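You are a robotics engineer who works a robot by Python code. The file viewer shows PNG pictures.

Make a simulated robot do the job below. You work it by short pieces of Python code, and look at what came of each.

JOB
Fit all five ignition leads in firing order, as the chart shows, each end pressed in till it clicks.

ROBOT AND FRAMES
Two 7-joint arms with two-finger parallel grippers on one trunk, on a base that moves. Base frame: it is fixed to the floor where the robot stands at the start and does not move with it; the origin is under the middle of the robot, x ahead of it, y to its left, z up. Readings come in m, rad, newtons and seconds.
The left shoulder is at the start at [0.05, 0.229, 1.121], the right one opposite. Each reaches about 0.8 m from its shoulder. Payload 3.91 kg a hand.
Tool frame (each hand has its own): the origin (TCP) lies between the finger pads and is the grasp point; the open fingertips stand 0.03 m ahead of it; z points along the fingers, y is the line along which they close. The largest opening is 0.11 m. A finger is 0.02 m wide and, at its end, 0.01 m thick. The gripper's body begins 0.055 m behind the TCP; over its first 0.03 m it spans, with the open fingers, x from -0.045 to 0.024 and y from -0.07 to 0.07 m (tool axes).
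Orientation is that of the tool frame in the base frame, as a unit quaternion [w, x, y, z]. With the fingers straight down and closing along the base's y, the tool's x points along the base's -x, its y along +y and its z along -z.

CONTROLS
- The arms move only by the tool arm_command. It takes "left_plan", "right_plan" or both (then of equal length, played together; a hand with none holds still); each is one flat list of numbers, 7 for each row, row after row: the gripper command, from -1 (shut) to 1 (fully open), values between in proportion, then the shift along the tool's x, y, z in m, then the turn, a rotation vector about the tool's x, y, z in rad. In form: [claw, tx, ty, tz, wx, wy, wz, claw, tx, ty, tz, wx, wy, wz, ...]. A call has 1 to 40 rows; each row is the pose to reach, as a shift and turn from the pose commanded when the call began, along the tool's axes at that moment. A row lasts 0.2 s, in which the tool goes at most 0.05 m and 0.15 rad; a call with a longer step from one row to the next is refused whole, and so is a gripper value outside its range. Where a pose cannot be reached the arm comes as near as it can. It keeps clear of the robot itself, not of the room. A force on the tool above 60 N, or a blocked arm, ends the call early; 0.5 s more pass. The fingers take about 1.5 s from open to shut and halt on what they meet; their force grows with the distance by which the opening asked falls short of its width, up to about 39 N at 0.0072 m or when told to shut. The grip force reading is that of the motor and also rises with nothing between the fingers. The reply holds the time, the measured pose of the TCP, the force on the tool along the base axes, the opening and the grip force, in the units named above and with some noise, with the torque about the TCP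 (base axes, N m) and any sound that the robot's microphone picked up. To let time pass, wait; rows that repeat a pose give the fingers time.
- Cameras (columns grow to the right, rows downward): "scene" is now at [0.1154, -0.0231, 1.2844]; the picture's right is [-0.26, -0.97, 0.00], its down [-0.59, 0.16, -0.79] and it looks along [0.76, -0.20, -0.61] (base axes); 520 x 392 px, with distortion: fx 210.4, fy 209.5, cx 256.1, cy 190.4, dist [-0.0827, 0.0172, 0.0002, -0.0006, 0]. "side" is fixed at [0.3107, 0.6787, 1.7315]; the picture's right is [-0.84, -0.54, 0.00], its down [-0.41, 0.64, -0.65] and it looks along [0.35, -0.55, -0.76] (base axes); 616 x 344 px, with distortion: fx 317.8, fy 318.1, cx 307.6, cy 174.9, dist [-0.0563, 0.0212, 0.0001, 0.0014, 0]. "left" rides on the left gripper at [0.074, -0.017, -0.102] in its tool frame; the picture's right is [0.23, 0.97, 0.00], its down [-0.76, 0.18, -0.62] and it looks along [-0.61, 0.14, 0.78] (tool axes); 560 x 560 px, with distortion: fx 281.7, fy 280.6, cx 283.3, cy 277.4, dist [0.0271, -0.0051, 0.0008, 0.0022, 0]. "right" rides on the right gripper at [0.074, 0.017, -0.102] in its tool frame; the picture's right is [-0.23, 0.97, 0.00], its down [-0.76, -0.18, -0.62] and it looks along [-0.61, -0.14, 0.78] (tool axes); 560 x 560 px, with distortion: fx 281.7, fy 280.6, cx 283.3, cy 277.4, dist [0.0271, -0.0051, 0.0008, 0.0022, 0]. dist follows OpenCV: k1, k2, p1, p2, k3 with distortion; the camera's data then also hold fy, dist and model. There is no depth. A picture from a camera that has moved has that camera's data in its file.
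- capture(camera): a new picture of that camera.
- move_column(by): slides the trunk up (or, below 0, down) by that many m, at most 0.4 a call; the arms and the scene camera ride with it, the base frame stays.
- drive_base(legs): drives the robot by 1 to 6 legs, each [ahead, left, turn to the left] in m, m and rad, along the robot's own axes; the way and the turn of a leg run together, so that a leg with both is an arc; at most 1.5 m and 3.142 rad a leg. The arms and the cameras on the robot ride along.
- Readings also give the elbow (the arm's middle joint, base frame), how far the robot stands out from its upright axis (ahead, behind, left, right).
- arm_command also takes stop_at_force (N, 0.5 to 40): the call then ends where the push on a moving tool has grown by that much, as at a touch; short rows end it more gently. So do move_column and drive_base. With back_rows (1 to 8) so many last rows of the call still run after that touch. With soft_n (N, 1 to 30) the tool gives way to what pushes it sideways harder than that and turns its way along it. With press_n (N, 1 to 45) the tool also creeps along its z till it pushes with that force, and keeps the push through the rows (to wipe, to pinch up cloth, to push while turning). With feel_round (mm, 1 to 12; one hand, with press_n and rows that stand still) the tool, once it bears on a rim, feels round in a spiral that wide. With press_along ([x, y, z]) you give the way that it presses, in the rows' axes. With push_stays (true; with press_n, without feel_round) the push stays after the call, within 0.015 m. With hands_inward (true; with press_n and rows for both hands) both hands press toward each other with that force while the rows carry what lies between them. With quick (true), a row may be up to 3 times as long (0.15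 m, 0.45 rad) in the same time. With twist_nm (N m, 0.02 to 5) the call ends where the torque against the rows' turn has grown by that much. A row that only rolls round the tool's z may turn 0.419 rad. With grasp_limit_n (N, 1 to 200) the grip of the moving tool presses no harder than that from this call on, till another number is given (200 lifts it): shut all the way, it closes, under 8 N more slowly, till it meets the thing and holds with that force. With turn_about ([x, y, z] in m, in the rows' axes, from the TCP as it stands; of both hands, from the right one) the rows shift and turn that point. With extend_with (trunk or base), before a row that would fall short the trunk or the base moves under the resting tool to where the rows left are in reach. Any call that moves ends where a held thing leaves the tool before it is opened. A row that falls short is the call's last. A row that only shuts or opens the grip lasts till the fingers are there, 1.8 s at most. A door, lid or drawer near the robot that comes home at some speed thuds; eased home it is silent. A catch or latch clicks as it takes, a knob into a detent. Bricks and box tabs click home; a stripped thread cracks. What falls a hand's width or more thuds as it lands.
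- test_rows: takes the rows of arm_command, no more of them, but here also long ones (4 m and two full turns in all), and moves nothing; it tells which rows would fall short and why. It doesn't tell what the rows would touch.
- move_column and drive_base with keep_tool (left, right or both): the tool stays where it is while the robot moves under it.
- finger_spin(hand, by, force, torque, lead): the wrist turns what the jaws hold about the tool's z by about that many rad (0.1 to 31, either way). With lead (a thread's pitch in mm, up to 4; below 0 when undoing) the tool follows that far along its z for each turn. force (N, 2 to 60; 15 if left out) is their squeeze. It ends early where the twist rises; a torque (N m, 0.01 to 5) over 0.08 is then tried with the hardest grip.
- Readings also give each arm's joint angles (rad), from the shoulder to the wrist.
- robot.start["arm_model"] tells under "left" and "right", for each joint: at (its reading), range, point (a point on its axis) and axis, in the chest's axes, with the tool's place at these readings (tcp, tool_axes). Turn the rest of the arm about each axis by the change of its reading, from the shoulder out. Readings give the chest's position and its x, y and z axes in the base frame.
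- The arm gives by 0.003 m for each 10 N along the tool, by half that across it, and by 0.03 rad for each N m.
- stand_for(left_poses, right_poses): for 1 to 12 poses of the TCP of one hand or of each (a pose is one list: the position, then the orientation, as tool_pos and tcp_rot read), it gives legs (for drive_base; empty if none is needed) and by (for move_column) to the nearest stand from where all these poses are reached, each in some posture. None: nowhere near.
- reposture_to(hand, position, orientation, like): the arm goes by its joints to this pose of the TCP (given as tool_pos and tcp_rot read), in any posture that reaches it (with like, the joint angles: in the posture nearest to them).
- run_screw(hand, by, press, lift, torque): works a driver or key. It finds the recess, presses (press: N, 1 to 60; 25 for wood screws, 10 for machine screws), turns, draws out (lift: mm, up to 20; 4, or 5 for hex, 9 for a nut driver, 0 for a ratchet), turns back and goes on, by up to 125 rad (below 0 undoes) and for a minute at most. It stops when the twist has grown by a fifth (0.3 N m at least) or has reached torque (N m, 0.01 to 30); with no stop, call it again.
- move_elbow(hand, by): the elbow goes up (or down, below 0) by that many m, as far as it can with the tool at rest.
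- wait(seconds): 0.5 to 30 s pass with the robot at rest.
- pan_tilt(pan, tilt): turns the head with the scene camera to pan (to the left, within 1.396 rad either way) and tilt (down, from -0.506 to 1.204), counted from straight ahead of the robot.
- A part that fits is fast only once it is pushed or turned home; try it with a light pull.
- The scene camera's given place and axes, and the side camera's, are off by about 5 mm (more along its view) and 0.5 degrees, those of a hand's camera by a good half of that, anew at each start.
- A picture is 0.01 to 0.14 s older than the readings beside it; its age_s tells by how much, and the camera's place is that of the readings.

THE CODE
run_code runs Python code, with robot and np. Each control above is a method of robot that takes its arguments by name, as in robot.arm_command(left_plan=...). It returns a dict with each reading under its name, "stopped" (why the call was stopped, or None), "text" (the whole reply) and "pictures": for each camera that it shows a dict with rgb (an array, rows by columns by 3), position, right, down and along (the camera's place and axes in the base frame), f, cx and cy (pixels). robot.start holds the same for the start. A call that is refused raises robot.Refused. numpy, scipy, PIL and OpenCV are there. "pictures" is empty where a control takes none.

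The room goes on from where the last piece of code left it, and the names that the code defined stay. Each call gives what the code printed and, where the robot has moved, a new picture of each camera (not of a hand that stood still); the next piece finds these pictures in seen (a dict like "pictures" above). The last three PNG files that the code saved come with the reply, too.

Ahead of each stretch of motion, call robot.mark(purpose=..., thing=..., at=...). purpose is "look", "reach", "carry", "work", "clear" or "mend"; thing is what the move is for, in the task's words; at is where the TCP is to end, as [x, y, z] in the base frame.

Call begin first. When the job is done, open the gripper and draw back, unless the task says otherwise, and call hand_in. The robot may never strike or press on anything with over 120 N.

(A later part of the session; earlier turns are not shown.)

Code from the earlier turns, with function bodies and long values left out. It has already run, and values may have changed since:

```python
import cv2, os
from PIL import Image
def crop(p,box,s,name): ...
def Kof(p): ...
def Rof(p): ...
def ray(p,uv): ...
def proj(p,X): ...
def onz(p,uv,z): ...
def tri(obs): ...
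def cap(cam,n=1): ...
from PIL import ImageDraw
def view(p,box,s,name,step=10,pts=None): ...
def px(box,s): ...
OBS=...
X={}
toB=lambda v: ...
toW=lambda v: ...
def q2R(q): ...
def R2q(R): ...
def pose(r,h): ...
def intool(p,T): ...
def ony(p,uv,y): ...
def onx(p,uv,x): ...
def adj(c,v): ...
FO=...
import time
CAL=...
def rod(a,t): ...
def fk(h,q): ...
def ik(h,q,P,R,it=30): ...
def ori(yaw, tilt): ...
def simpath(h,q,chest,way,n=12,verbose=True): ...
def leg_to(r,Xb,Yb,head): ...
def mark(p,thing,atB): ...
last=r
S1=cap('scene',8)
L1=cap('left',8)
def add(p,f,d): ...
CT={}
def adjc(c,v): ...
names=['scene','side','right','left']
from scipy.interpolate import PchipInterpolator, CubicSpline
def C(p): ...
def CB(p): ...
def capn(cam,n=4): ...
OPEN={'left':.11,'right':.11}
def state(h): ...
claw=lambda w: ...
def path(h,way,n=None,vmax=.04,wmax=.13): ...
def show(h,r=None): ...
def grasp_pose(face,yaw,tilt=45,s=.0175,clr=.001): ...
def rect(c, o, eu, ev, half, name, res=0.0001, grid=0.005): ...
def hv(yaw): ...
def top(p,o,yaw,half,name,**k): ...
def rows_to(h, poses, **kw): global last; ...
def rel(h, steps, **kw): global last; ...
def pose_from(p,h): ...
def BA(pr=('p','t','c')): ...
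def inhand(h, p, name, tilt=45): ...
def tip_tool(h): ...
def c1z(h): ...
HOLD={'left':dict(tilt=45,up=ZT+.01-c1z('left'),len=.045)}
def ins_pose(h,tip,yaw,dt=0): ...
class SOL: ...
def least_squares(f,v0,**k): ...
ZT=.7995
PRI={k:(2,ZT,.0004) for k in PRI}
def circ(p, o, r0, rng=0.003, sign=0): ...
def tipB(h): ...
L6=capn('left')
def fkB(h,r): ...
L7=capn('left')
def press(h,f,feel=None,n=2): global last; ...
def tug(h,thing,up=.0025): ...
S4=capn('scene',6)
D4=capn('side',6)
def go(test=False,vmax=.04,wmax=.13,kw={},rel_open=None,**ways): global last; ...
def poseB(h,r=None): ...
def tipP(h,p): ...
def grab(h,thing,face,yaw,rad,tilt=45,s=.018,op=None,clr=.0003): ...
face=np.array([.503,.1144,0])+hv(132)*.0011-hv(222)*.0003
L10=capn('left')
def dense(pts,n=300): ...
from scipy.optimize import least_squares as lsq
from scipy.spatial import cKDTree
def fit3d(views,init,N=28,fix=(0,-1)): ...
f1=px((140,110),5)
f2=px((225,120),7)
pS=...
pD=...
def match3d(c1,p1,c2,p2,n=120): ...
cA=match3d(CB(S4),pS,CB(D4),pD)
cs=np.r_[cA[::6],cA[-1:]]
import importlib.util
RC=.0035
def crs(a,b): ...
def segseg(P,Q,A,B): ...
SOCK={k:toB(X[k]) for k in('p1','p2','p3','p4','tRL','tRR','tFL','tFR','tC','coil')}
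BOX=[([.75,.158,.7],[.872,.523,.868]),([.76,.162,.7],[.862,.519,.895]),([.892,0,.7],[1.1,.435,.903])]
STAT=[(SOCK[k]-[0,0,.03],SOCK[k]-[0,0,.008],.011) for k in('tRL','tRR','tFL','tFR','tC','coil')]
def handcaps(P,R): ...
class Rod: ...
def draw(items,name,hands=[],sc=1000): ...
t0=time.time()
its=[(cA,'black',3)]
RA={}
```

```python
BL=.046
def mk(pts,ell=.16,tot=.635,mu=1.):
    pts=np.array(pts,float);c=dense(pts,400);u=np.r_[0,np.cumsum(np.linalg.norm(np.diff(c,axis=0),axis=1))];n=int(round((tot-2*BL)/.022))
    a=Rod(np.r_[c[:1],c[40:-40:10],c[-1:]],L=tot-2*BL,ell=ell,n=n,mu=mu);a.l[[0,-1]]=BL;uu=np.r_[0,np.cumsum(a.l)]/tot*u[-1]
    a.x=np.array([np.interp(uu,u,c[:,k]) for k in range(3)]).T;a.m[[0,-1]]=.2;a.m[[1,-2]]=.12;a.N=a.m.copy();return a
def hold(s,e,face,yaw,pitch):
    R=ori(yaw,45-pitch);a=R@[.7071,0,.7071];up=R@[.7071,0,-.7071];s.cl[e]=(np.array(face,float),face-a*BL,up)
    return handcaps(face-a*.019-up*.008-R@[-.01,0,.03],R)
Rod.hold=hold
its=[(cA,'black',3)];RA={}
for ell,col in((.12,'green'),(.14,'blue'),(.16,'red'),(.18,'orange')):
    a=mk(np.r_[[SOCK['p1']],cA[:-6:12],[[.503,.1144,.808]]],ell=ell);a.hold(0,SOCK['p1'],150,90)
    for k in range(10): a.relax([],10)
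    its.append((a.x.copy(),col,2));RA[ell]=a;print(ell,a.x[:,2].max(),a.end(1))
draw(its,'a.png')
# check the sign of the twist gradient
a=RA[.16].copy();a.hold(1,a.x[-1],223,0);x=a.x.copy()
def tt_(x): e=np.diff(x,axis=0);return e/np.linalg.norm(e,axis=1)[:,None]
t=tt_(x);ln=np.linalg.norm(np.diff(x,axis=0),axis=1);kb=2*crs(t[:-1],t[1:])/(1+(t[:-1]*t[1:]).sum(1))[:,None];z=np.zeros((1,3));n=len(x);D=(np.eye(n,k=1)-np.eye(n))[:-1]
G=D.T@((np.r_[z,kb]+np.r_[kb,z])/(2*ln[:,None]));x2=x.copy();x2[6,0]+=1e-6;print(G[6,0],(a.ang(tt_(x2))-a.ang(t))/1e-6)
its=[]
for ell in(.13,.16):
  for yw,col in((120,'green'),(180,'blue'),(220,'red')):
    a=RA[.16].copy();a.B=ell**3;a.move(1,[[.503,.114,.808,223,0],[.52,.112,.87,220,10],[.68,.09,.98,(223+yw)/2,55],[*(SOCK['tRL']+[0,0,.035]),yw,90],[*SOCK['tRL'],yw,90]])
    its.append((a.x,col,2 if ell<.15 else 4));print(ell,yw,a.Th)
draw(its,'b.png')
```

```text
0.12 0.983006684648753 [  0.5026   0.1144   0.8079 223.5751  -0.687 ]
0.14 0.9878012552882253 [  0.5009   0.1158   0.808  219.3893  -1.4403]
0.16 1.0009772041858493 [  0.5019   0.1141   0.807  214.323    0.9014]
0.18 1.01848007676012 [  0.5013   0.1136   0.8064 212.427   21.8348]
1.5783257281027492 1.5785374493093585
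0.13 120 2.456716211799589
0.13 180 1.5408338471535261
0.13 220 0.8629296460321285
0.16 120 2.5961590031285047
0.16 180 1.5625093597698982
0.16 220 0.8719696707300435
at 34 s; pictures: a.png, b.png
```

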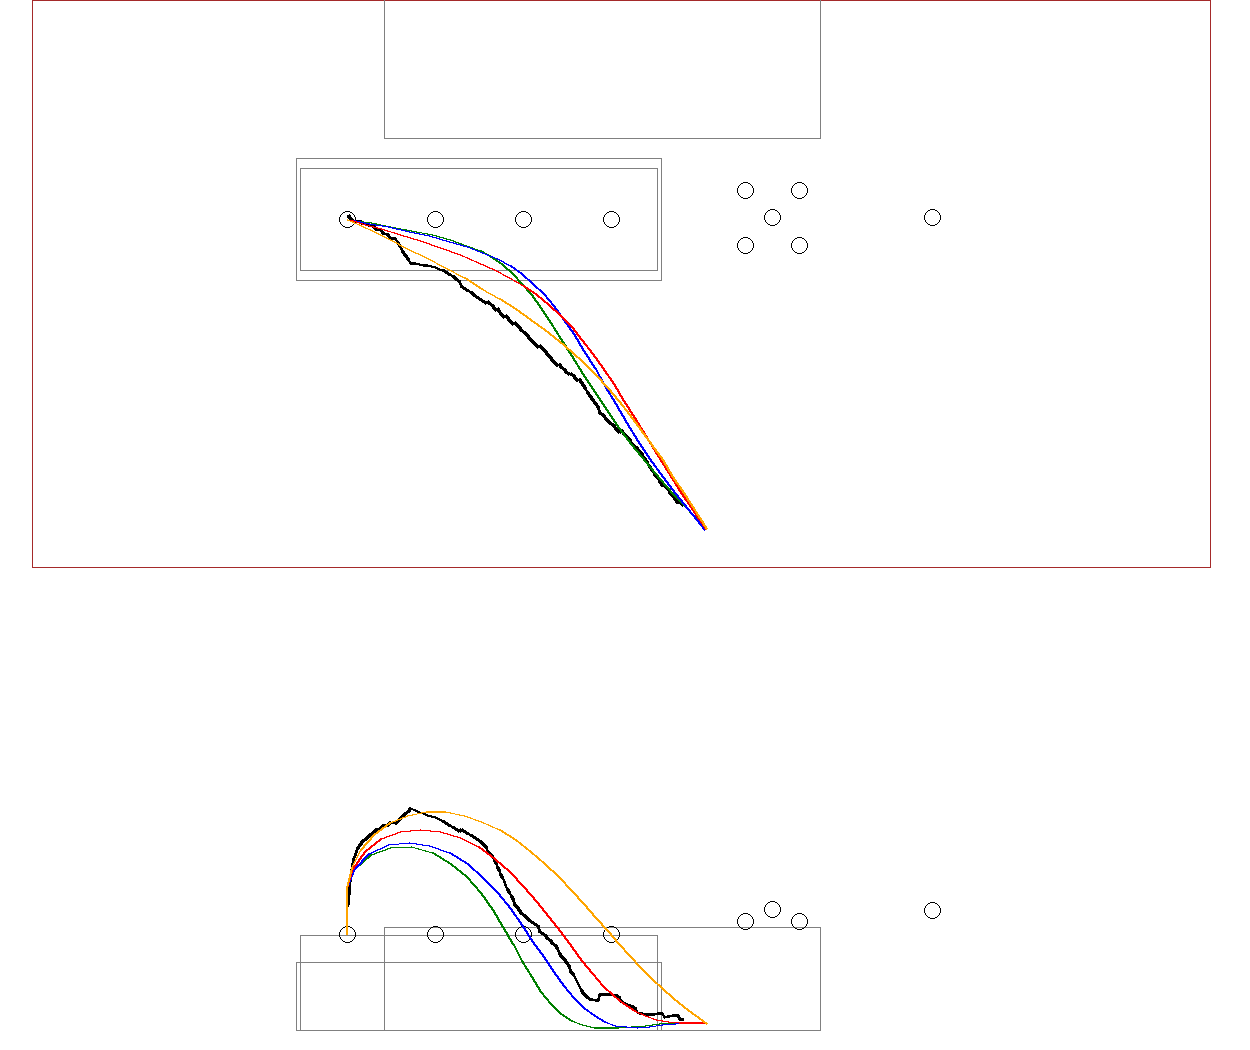

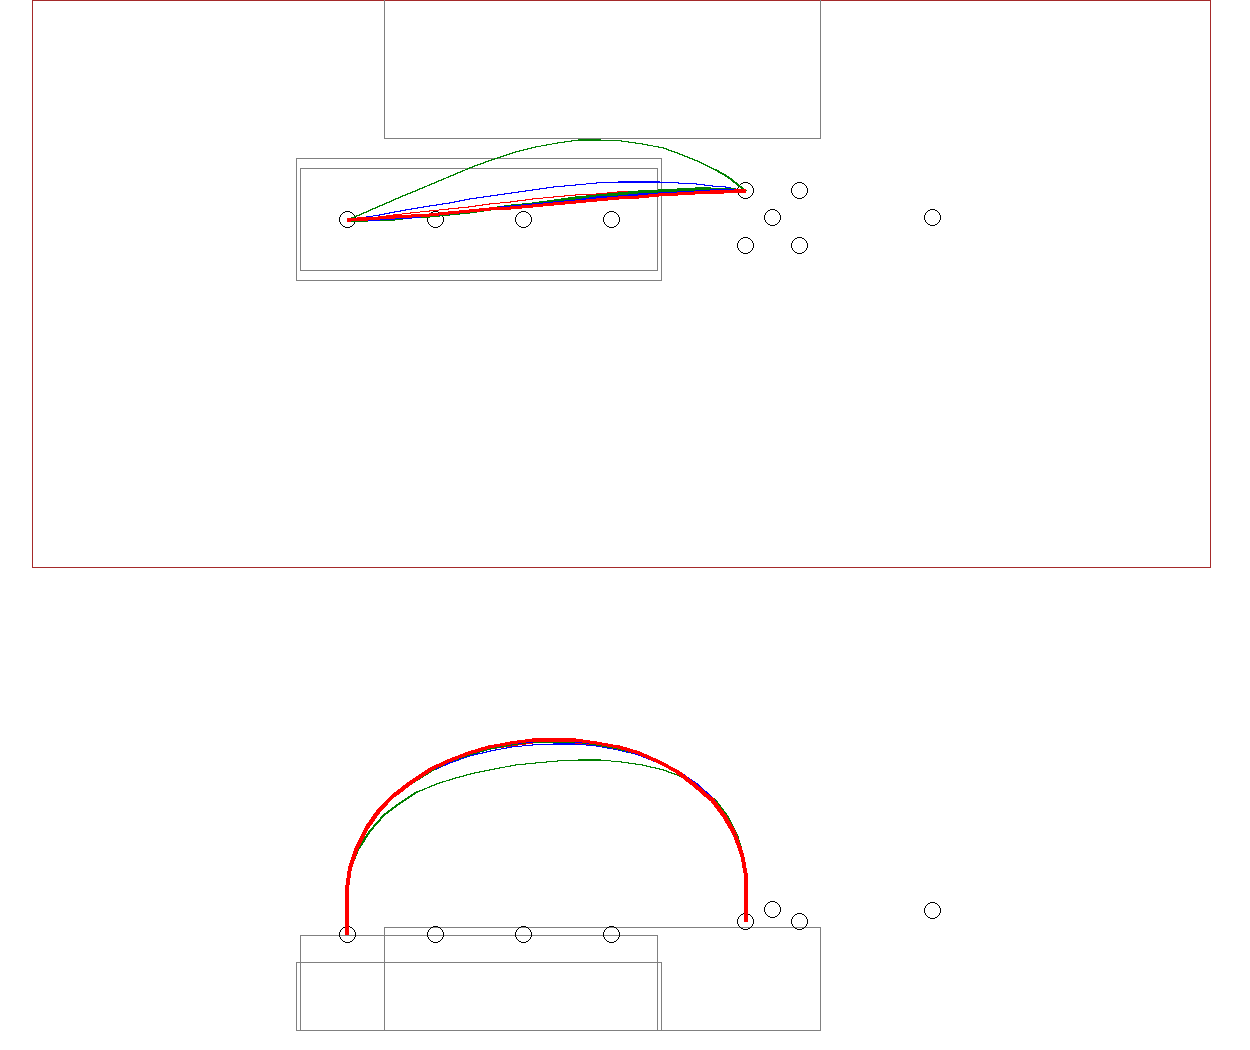

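```python
w=ins_pose('left',toB(X['tRL'])+[0,0,.03],180);s0=state('left')
wayL=[[s0[0]+.012,s0[1],s0[2]+.055,221,37],[.66,.11,.99,200,-10],w];wayR=[[.56,-.27,1.09,175,0]]
go(test=True,left=wayL,right=wayR)
```

```text
16 rows every row is in reach
at 34 s; pictures: scene, side
```

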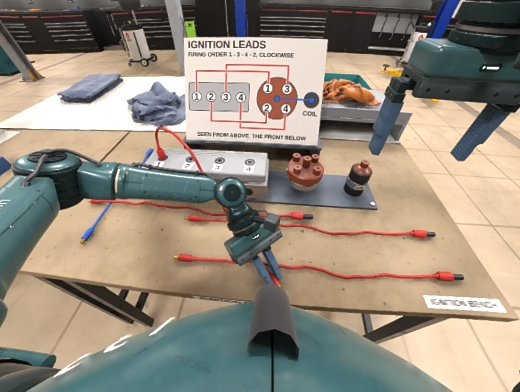

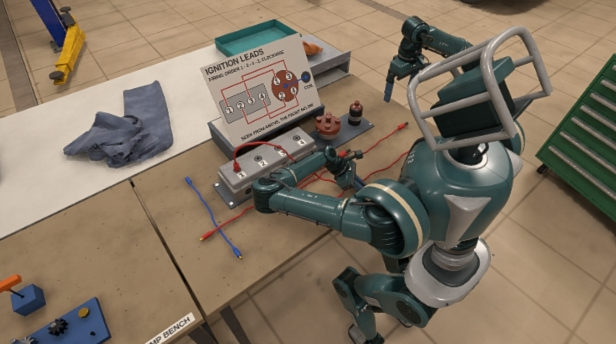

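```python
mark('carry','lead 1, cap end',w[:3]);go(left=wayL,right=wayR)
L11=capn('left');R2=capn('right');inhand('left',L11,'a.png');view(L11,(130,60,380,280),5,'b.png',pts=proj(C(L11),[X[k] for k in('tRL','tRR','tFL','tFR','tC')]))
print(tipB('left')-toB(X['tRL']))
for k in('tRL','tRR','tFL','tFR','tC','coil'):
    print(k,toB(X[k]),circ(L11,toB(X[k]),.0042),circ(L11,toB(X[k]),.011)[::2])
```

```text
left t 38.0 state [  0.818    0.0746   0.9844 179.6393 -44.9936] w 0.0146 gf 39.1 F [ 0.8  0.9 -0.2] T [-0.03  0.01 -0.03] q [1.908, -0.066, -2.047, 1.304, 1.201, -1.058, 1.571] stop None {"left joints allow a turn about the tool's z of": [4.538, -2.269], "right joints allow a turn about the tool's z of": [5.411, -0.349]}
right t 38.0 state [  0.5592  -0.2697   1.0899 175.1565  -0.1562] w 0.1099 gf 0.0 F [-0.6 -0.1  0.2] T [ 0.02 -0.03  0.03] q [1.993, 1.457, -1.482, 1.95, -1.321, 2.019, -2.505] stop None {"left joints allow a turn about the tool's z of": [4.538, -2.269], "right joints allow a turn about the tool's z of": [5.411, -0.349]}
[-0.0009  0.0001  0.0311]
tRL [0.8394 0.075  0.9082] (array([0.8425, 0.0788, 0.9082]), array([306.2289, 142.978 ]), np.float64(4.015298065034566), np.float64(46.589107513427734)) (array([0.8417, 0.0787, 0.9082]), np.float64(11.287903484600939))
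tRR [0.8394 0.0208 0.9082] (array([0.8425, 0.0233, 0.9082]), array([207.7408, 118.3165]), np.float64(3.9548896837727865), np.float64(62.219200134277344)) (array([0.8417, 0.0242, 0.9082]), np.float64(10.785113141865102))
tFL [0.7849 0.0747 0.9082] (array([0.7814, 0.0734, 0.9082]), array([332.2189,  39.403 ]), np.float64(4.141286067920002), np.float64(27.658191680908203)) (array([0.7855, 0.0785, 0.9082]), np.float64(11.508190809918023))
tFR [0.785  0.0205 0.9082] (array([0.7874, 0.0234, 0.9082]), array([190.2745,  13.6056]), np.float64(4.162099816368514), np.float64(79.81073760986328)) (array([0.7829, 0.0177, 0.9082]), np.float64(11.163379005714964))
tC [0.8122 0.0478 0.9203] (array([0.8153, 0.0511, 0.9203]), array([257.626 , 118.7185]), np.float64(4.11821316855949), np.float64(59.458702087402344)) (array([0.8146, 0.0509, 0.9203]), np.float64(11.068921988651386))
coil [ 0.8123 -0.1126  0.9197] (array([ 0.8093, -0.1156,  0.9197]), array([-204.5576,  -12.4946]), np.float64(4.2), np.float64(0.0)) (array([ 0.8093, -0.1156,  0.9197]), np.float64(11.0))
at 38 s; pictures: scene, right, left, side, a.png, b.png
```

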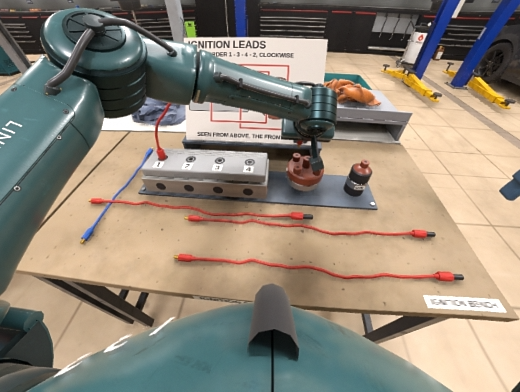

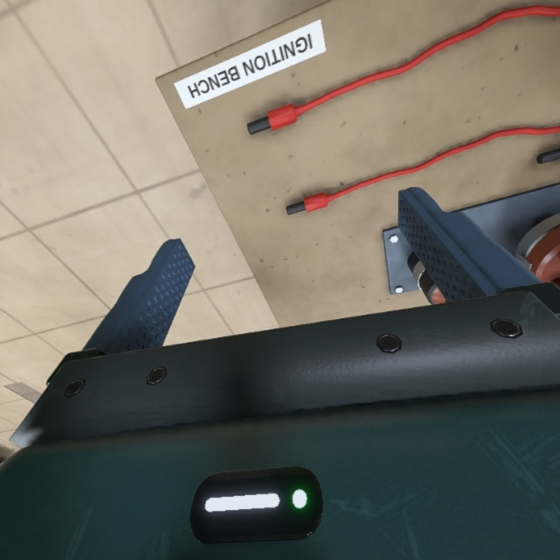

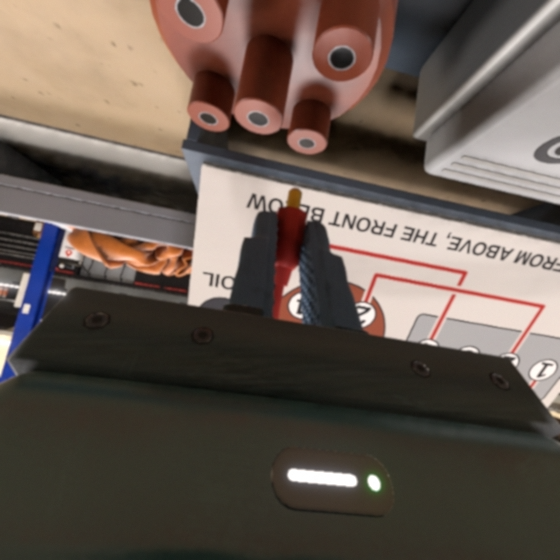

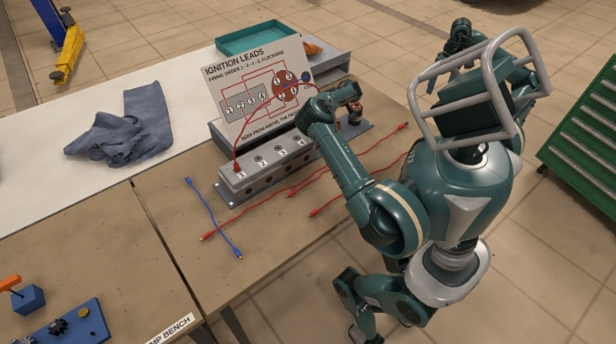

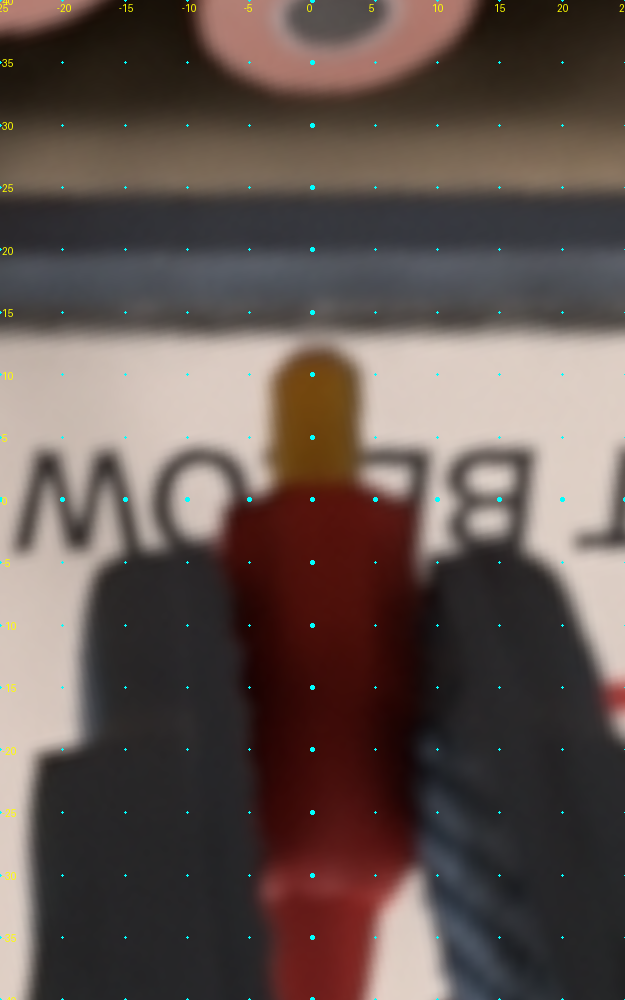

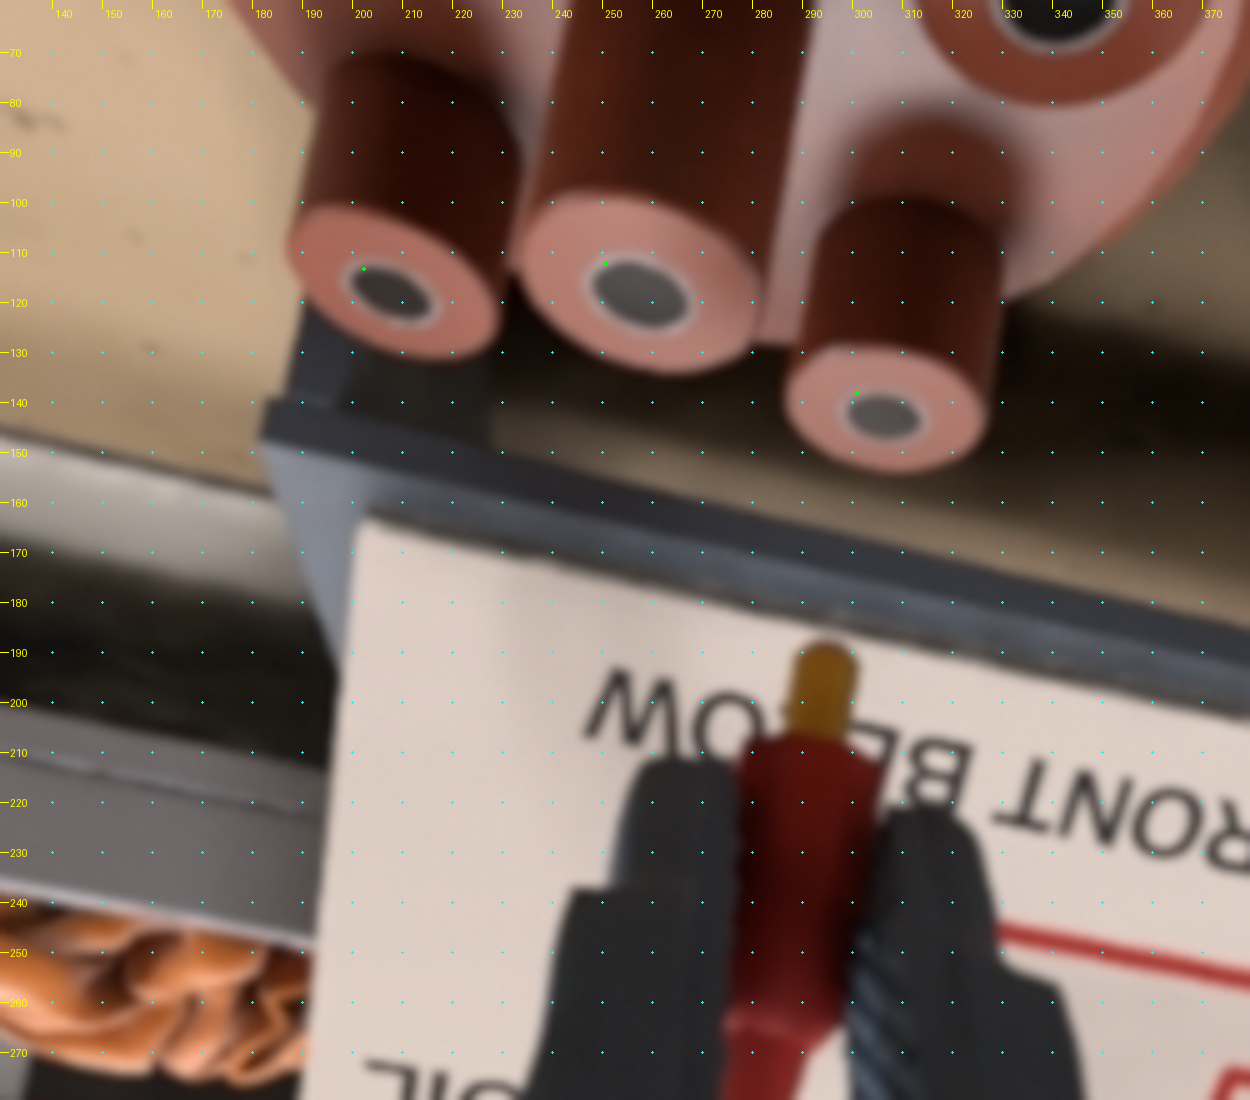

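```python
import inspect
def BA(pr=('p','t','c')):
    ks=[k for k in OBS if len(OBS[k])>1];ims={id(p):p for k in ks for p,_ in OBS[k]};ids=list(ims)
    def f(v):
        cal={n:v[6*i:6*i+6] for i,n in enumerate(names)};fg=v[24:27];Xs=v[27:27+3*len(ks)].reshape(-1,3);nz=v[27+3*len(ks):].reshape(-1,6)
        cs={i:adjc(ims[i],cal[ims[i]['name']]+nz[j]) for j,i in enumerate(ids)};res=[];D=dict(zip(ks,Xs))
        for k,x in zip(ks,Xs):
            for p,uv in OBS[k]: res.append((proj(cs[id(p)],x)-uv)/(.7 if '_' in k or k in('corner','plateFR') else .25))
            if k in PRI: res.append([(x[2]-PRI[k][1])/.001])
        for h in('right','left'):
            q=adjc(CT[h],cal[h]);res+=[(proj(q,[s[0]*fg[0],s[1]*fg[1],fg[2]])-uv)/.4 for s,uv in FO[h]]
        res.append((fg-[.01,.055,.03])/[.001,.0005,.0005])
        res+=[(D['p1']-2*D['p2']+D['p3'])/.0001,(D['p2']-2*D['p3']+D['p4'])/.0001,[(D['p1'][2]-D['p4'][2])/.0001]]
        res+=[[(D[k][2]-D['tRL'][2])/.0001 for k in('tRR','tFL','tFR')],(D['tRL']+D['tFR']-2*D['tC'])[:2]/.0001,(D['tRR']+D['tFL']-2*D['tC'])[:2]/.0001]
        for n in names: res.append(cal[n]/(np.array([.005,.005,.008,.009,.009,.009])*(1 if n in names[:2] else .55)))
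        res.append((nz/np.array([.0008]*3+[.0013]*3)).ravel())
        return np.concatenate(res)
    v0=np.r_[np.concatenate([CAL[n] for n in names]),.01,.055,.03,np.concatenate([X[k] if k in X else tri(OBS[k])[0] for k in ks]),np.zeros(6*len(ids))]
    s=least_squares(f,v0);v=s.x
    sd=np.sqrt(np.diag(np.linalg.inv(s.jac.T@s.jac)))
    print('rms',np.sqrt(np.mean(s.fun**2)),abs(s.fun).max(),v[24:27])
    for i,n in enumerate(names): CAL[n]=v[6*i:6*i+6];print(n,CAL[n])
    for i,k in enumerate(ks):
        X[k]=v[27+3*i:30+3*i]
        if k[0] in pr and k not in('corner','plateFR'): print(k,toB(X[k]),sd[27+3*i:30+3*i]);SOCK[k]=toB(X[k])
def pnp(p,obs,h):
    c=CB(p);s=least_squares(lambda v:np.r_[np.concatenate([(proj(adjc(c,v),SOCK[k])-uv)/.3 for k,uv in obs.items()]),v[:3]/.0012,v[3:]/.002],np.zeros(6))
    c2=adjc(c,s.x);ct=adjc(CT[h],CAL[h]);R=Rof(c2)@Rof(ct).T;P_=c2['position']-R@ct['position'];print('pnp',s.fun.round(1));return P_+R@tip_tool(h)
ob={k:circ(L11,toB(X[k])+[.002,.003,0],.0041,sign=1)[1] for k in('tRL','tRR','tFL','tFR','tC')};print(ob)
for k in ob: OBS[k].append((L11,ob[k]))
for p in(L6,L7):
    for k in('p2','p3'): o=circ(p,toB(X[k]),.0063,sign=1,rng=.005);print(o);OBS[k].append((p,o[1]))
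BA();print(pnp(L11,ob,'left')-SOCK['tRL'],tipB('left')-SOCK['tRL'],tipP('left',L11)-SOCK['tRL'])
```

```text
{'tRL': array([306.2461, 142.9721]), 'tRR': array([207.7646, 118.338 ]), 'tFL': array([341.1884,  58.1063]), 'tFR': array([190.4067,  13.9075]), 'tC': array([257.6001, 118.6943])}
(array([0.8123, 0.3841, 0.8955]), array([172.7947, 162.4455]), np.float64(6.279716363115629), np.float64(29.38930320739746))
(array([0.8123, 0.2952, 0.8955]), array([ 82.3244, 167.1192]), np.float64(6.475170105800942), np.float64(23.548229217529297))
(array([0.8132, 0.3837, 0.8955]), array([173.1772, 171.3294]), np.float64(6.36511184392587), np.float64(26.15988540649414))
(array([0.8134, 0.2939, 0.8955]), array([ 83.4545, 174.4281]), np.float64(6.585302080304993), np.float64(19.239994049072266))
rms 0.44175675132645553 3.3424779033562118 [0.0097 0.0559 0.0299]
scene [ 0.0058 -0.0017  0.002  -0.0019 -0.0002  0.0073]
side [ 0.0017 -0.0007 -0.0002 -0.0007  0.0012 -0.0063]
right [-0.0016  0.0004  0.0031 -0.0031 -0.0001 -0.0012]
left [-0.0022  0.0013 -0.0006 -0.0005 -0.0005 -0.0012]
p1 [0.8104 0.4736 0.8965] [0.0008 0.0006 0.0006]
p2 [0.8105 0.3857 0.8965] [0.0007 0.0006 0.0006]
p3 [0.8107 0.2978 0.8965] [0.0007 0.0006 0.0006]
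p4 [0.8109 0.2099 0.8965] [0.0007 0.0007 0.0006]
tRL [0.8393 0.0765 0.9093] [0.0011 0.0006 0.0007]
tRR [0.8396 0.022  0.9093] [0.001  0.0007 0.0007]
tFL [0.785  0.0765 0.9093] [0.0009 0.0006 0.0007]
tFR [0.7853 0.022  0.9093] [0.0009 0.0006 0.0007]
tC [0.8123 0.0493 0.9214] [0.001  0.0006 0.0007]
coil [ 0.8127 -0.1112  0.9206] [0.0015 0.0011 0.0014]
pnp [-0.1 -0.3  0.2  0.4 -0.3  0.1 -0.1 -0.3  0.2  0.  -1.3 -0.8 -0.2  0.1 -0.1 -0.2]
[-0.0015 -0.0018  0.029 ] [-0.0008 -0.0014  0.0299] [-0.0014  0.0001  0.0297]
at 38 s; pictures: none, as the robot has not moved
```

```python
def lower(h,thing,d,n=4):
    mark('carry',thing,state(h)[:3]+d);s=np.array([.25,.62,.88,1.]);rel(h,[[d[0]*min(1,k*1.3),d[1]*min(1,k*1.3),d[2]*k,0] for k in s])
d=SOCK['tRL']+[0,0,.004]-pnp(L11,ob,'left');lower('left','lead 1, cap end',d)
L12=capn('left');ob={}
for k in('tRL','tRR','tFL','tFR','tC'):
    o=circ(L12,SOCK[k],.0041,sign=1,rng=.004);print(k,o[0]-SOCK[k],o[1:]);ob[k]=o[1]
view(L12,(170,60,380,260),5,'b.png',pts=list(ob.values()))
print(pnp(L12,{k:v for k,v in ob.items() if k!='tRL'},'left')-SOCK['tRL'],tipB('left')-SOCK['tRL'])
```

```text
pnp [-0.1 -0.3  0.2  0.4 -0.3  0.1 -0.1 -0.3  0.2  0.  -1.3 -0.8 -0.2  0.1 -0.1 -0.2]
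left t 39.0 state [  0.8198   0.0741   0.9581 179.672  -44.8952] w 0.0146 gf 39.0 F [0.1 0.  0.2] T [-0.03 -0.02  0.03] q [1.857, -0.075, -2.068, 1.29, 1.154, -1.038, 1.6] stop None {"left joints allow a turn about the tool's z of": [4.712, -2.269]}
tRL [ 0.0017 -0.0009  0.    ] (array([299.0372, 183.7565]), np.float64(3.799109134690729), np.float64(14.132893562316895))
tRR [ 0.0014 -0.0015  0.    ] (array([196.9197, 160.4698]), np.float64(3.9331712748781724), np.float64(23.886911392211914))
tFL [ 0.0011 -0.0009  0.    ] (array([331.7156, 117.6487]), np.float64(4.150628519838067), np.float64(38.780574798583984))
tFR [ 0.0006 -0.0015  0.    ] (array([172.1344,  74.7238]), np.float64(4.190405467466665), np.float64(53.0367431640625))
tC [ 0.0017 -0.0013  0.    ] (array([246.6116, 169.3902]), np.float64(4.026838490791032), np.float64(22.860525131225586))
pnp [-0.6 -0.   0.4 -1.   0.   1.2  0.1 -0.4  1.1 -0.5  0.4  0.2  0.5 -1. ]
[ 0.0009 -0.0011  0.0035] [ 0.001  -0.0019  0.0036]
at 39 s; pictures: scene, left, side, b.png
```

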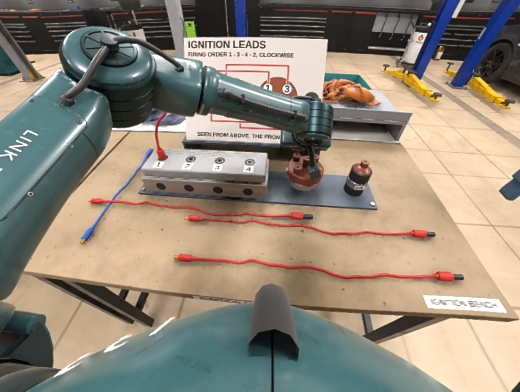

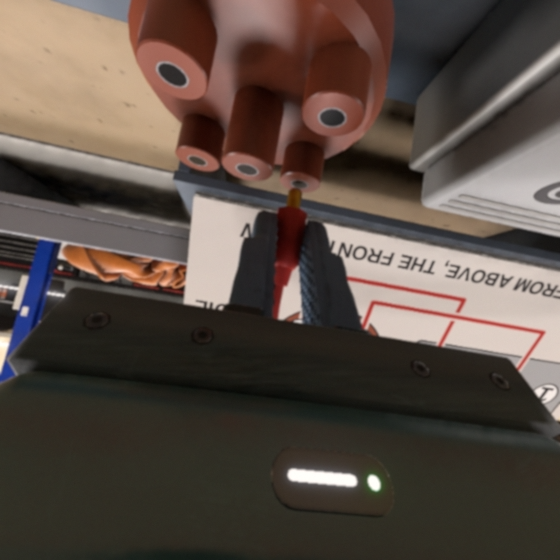

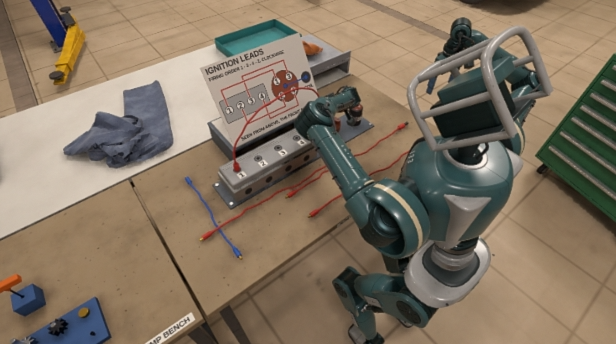

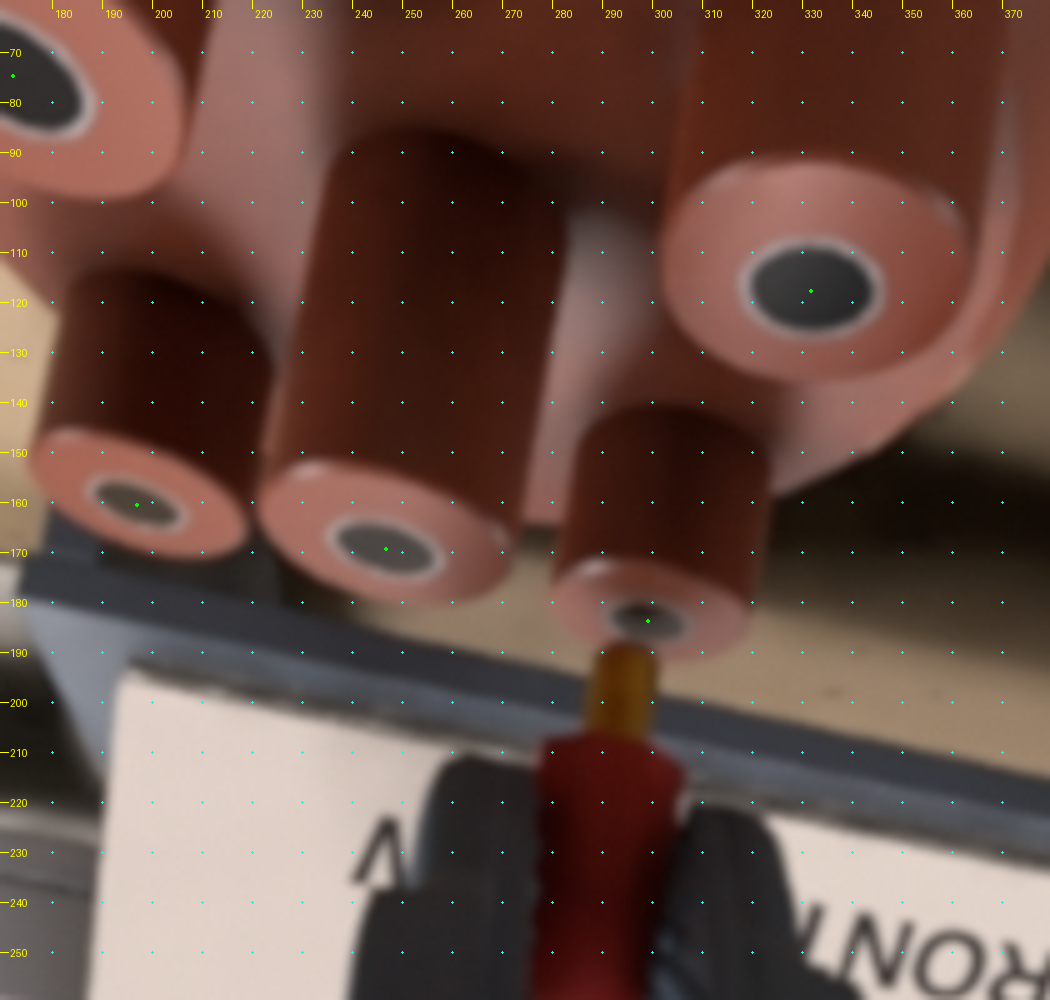

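```python
def seat(h,thing,k,err,depth,f=25):
    mark('work',thing,state(h)[:3]-err-[0,0,depth]);rel(h,[[-err[0],-err[1],-err[2]+.0015,0]]);press(h,f,3);print('tip',tipB(h)-SOCK[k])
seat('left','lead 1, cap end into tower 1','tRL',np.array([.0008,-.0011,.0035]),.012)
L13=capn('left');inhand('left',L13,'b.png')
```

```text
left t 39.5 state [  0.819    0.075    0.956  179.7579 -44.9047] w 0.0146 gf 38.6 F [ 0.4 -0.2  0. ] T [-0.04  0.03  0.05] q [1.855, -0.072, -2.072, 1.297, 1.147, -1.038, 1.609] stop None {"left joints allow a turn about the tool's z of": [4.712, -2.269]}
left t 42.9 state [  0.8161   0.0756   0.9419 179.7011 -47.284 ] w 0.0146 gf 39.2 F [-2.6  0.9  2.6] T [-0.04  0.15 -0.01] q [1.827, -0.068, -2.089, 1.33, 1.049, -1.037, 1.695] stop stopped in row 2 (left hand): it sank and bears again, or is held from two sides; the commanded pose is now the measured one {'left_mean force': [-1.79, 1.05, 7.38], 'right_mean force': [0.02, 0.08, -0.05], "left joints allow a turn about the tool's z of": [4.712, -2.269], 'the left tool went since the first touch': [-0.0012, 0.0009, -0.0092], 'heard': 'snap', 'stopped in row 2 (left hand)': 'it sank and bears again, or is held from two sides; the commanded pose is now the measured one'}
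tip [-0.0009 -0.0009 -0.0117]
at 43 s; pictures: scene, left, side, b.png
```

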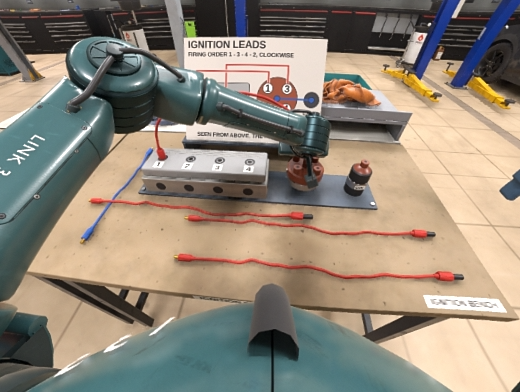

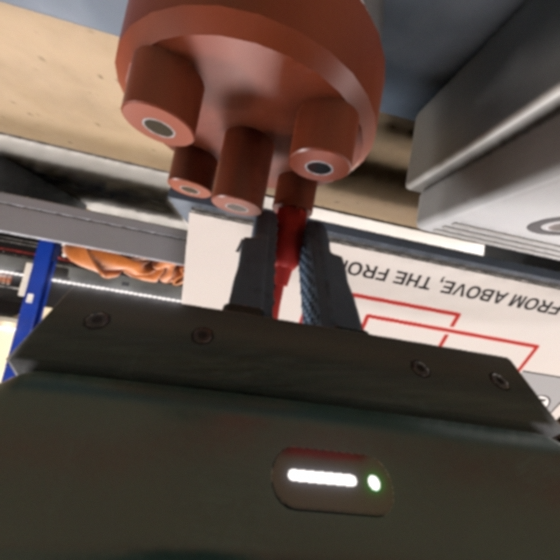

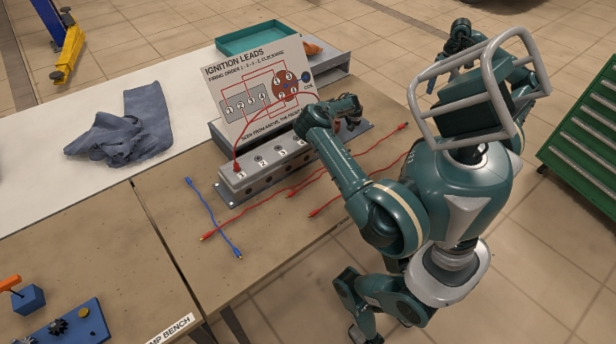

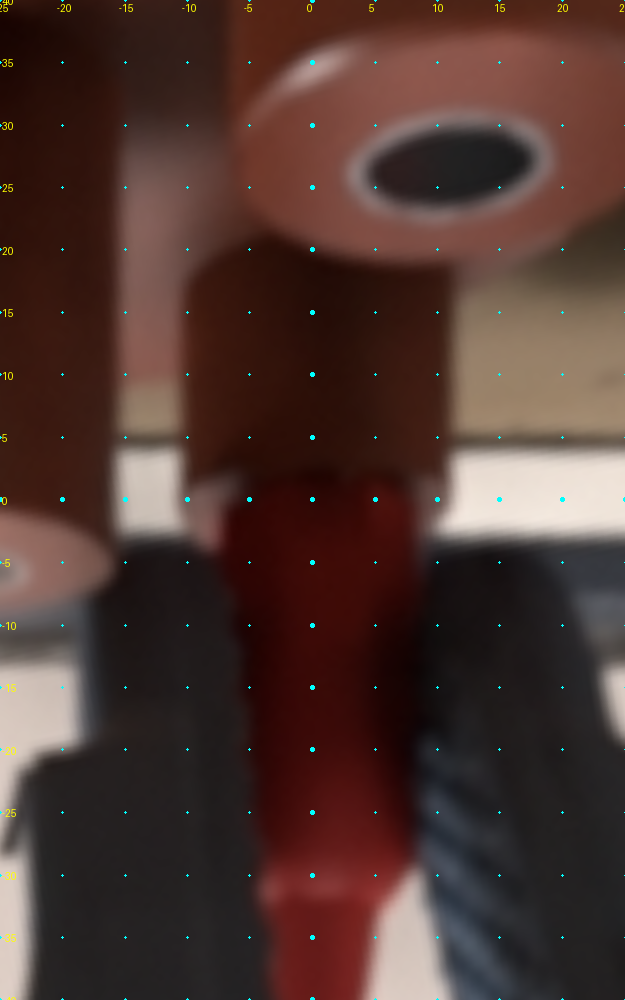

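```python
def tug(h,thing,k):
    f0=last[h+'_ft_force'][2];mark('work',thing+', light pull',state(h)[:3]+[0,0,.001])
    rel(h,[[0,0,z,0] for z in(.0015,.003,.004,.005,.006,.007,.008)],stop_at_force=float(max(f0,0)+4.5));print('tip',tipB(h)-SOCK[k])
tug('left','lead 1, cap end','tRL')
a1=RA[.16].copy();a1.B=.165**3;a1.move(1,[[.503,.114,.808,223,0],[.52,.112,.87,220,10],[.68,.09,.98,200,55],[*(SOCK['tRL']+[0,0,.035]),180,90],[*SOCK['tRL'],180,90]])
D5=capn('side');view(D5,(190,40,400,200),6,'a.png',pts=proj(CB(D5),a1.x))
def straight(f0,f1,ell=.165):
    f0=np.r_[f0,.8085];f1=np.r_[f1,.8085];s=np.linspace(0,1,12)[:,None];p=f0+(f1-f0)*s;p[2:-2,2]=.803
    a=mk(p,ell=ell,tot=np.linalg.norm(f1-f0))
    for k in range(3):a.relax([],6)
    return a
its=[(a1.x,'black',3)]
for ell,col in((.15,'blue'),(.18,'red')):
    d=straight([.695,.051],[.692,.687],ell)
    d.move(0,[[.695,.051,.8085,270,0],[.69,.055,.87,268,10],[.69,.17,.99,225,55],[*(SOCK['p3']+[0,0,.05]),180,90],[*SOCK['p3'],180,90]],a1.caps());print(d.end(1))
    its+=[(x,col,1) for x in d.tr]+[(d.x,col,4)]
draw(its,'b.png')
```

```text
left t 44.9 state [  0.8165   0.0754   0.9425 179.6265 -46.731 ] w 0.0146 gf 39.3 F [-1.4 -0.  -1.9] T [-0.04  0.14  0.02] q [1.824, -0.066, -2.08, 1.325, 1.058, -1.04, 1.679] stop stopped in row 7 (left hand): the force on the tool changed by as much as was asked; the commanded pose now lies on the row's line, as far along as the tool got {"left joints allow a turn about the tool's z of": [4.712, -2.269], 'stopped in row 7 (left hand)': "the force on the tool changed by as much as was asked; the commanded pose now lies on the row's line, as far along as the tool got"}
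tip [-0.0009 -0.0011 -0.0113]
[ 0.6983  0.6881  0.8077 78.8665 -1.2225]
[  0.6907   0.6869   0.806  140.4213  46.3316]
at 45 s; pictures: scene, side, a.png, b.png
```

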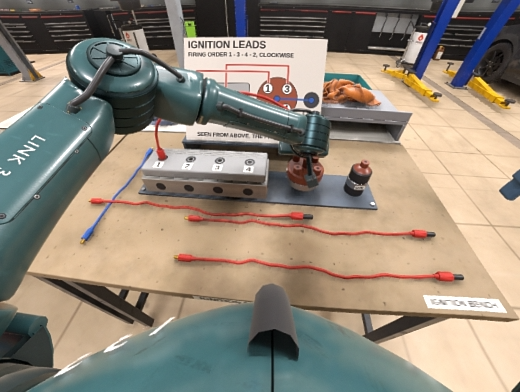

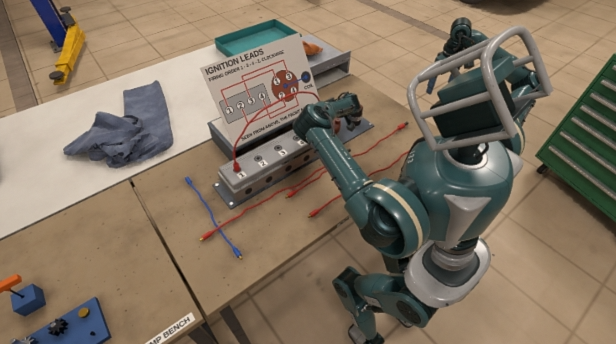

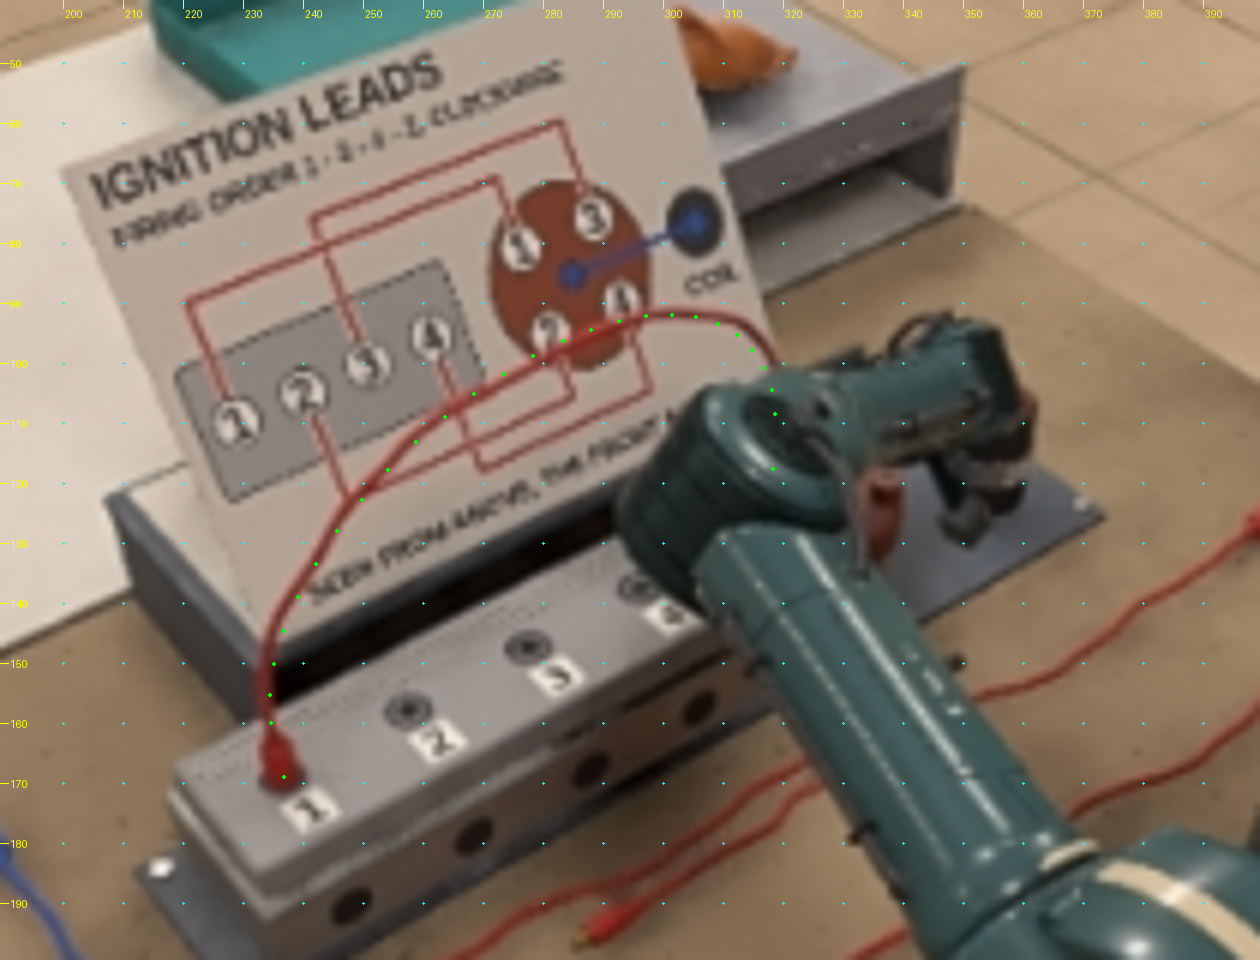

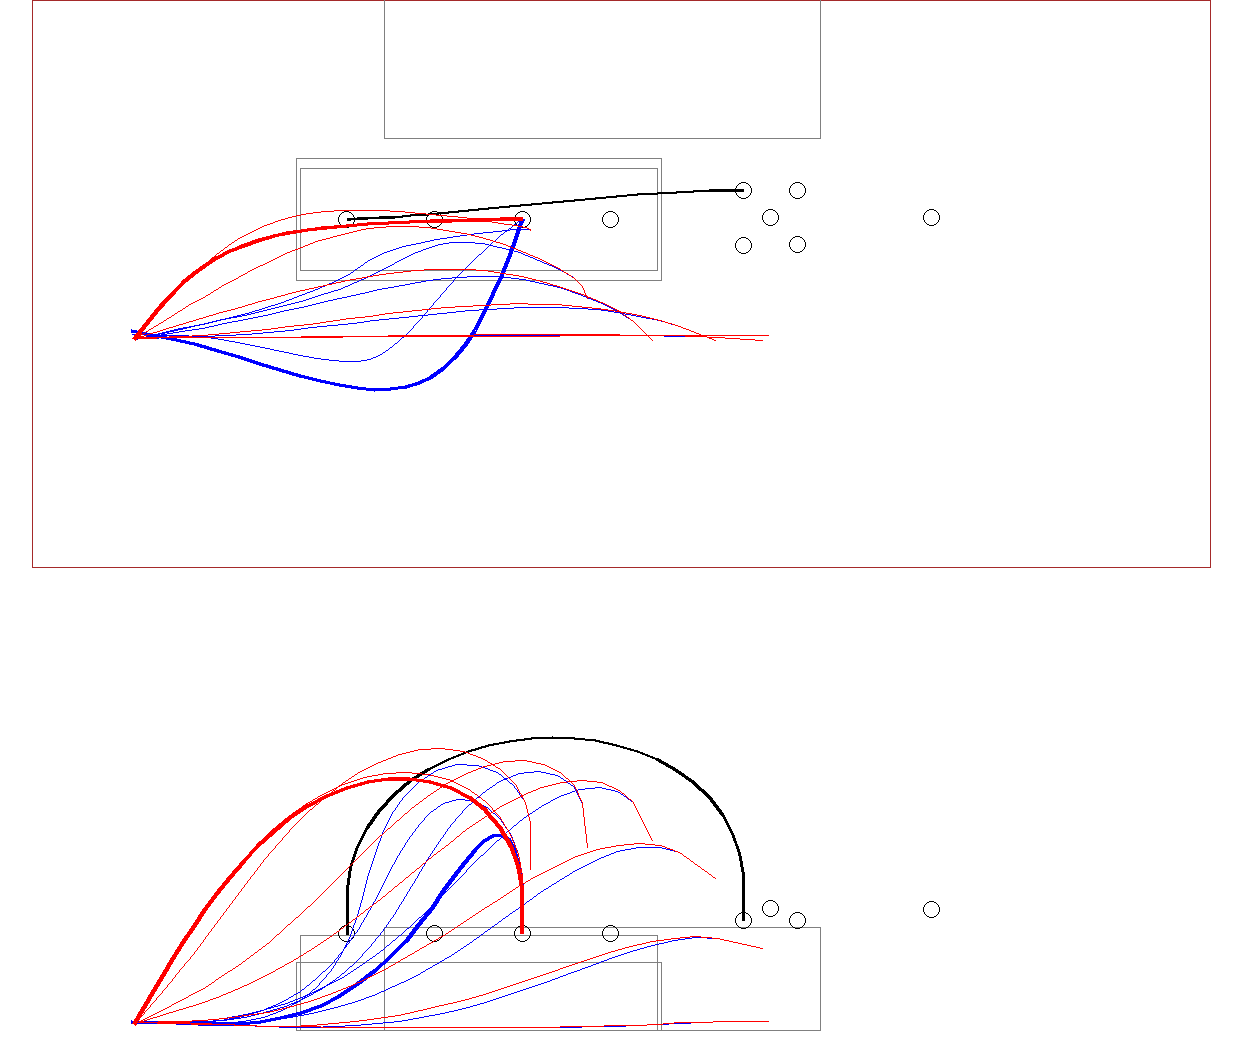

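```python
c=adjc(CT['left'],CAL['left'])
for uv in((75,288),(492,352)): print(onz(c,uv,-.055),onx(c,uv,.024))
for uv in((8,358),(559,425)): print(onx(c,uv,.024))
def boxpts(lo,hi):
    P_=[]
    for t in np.linspace(0,1,25):
        for a in(0,1):
            for b in(0,1): P_+=[[t,a,b],[a,t,b],[a,b,t]]
    lo=np.array(lo);lo[2]=max(lo[2],.8) if hi[2]>.5 else lo[2];return lo+np.array(P_)*(np.array(hi)-lo)
bp=np.r_[boxpts(*BOX[0]),boxpts(*BOX[1])]
view(S1,(220,140,330,230),10,'a.png',pts=proj(CB(S1),bp));view(L1,(70,170,260,320),6,'b.png',pts=proj(CB(L1),bp))
P_,R_=pose_from(L1,'left');view(S1,(0,0,220,180),5,'c.png',20,pts=proj(CB(S1),P_+boxpts([-.045,-.058,-.105],[.024,.058,-.055])@R_.T))
```

```text
[ 0.0218 -0.0552 -0.055 ] [ 0.024  -0.0537 -0.0571]
[ 0.0231  0.0504 -0.055 ] [ 0.024   0.0492 -0.0558]
[ 0.024  -0.0542 -0.0748]
[ 0.024   0.0533 -0.074 ]
at 45 s; pictures: a.png, b.png, c.png
```

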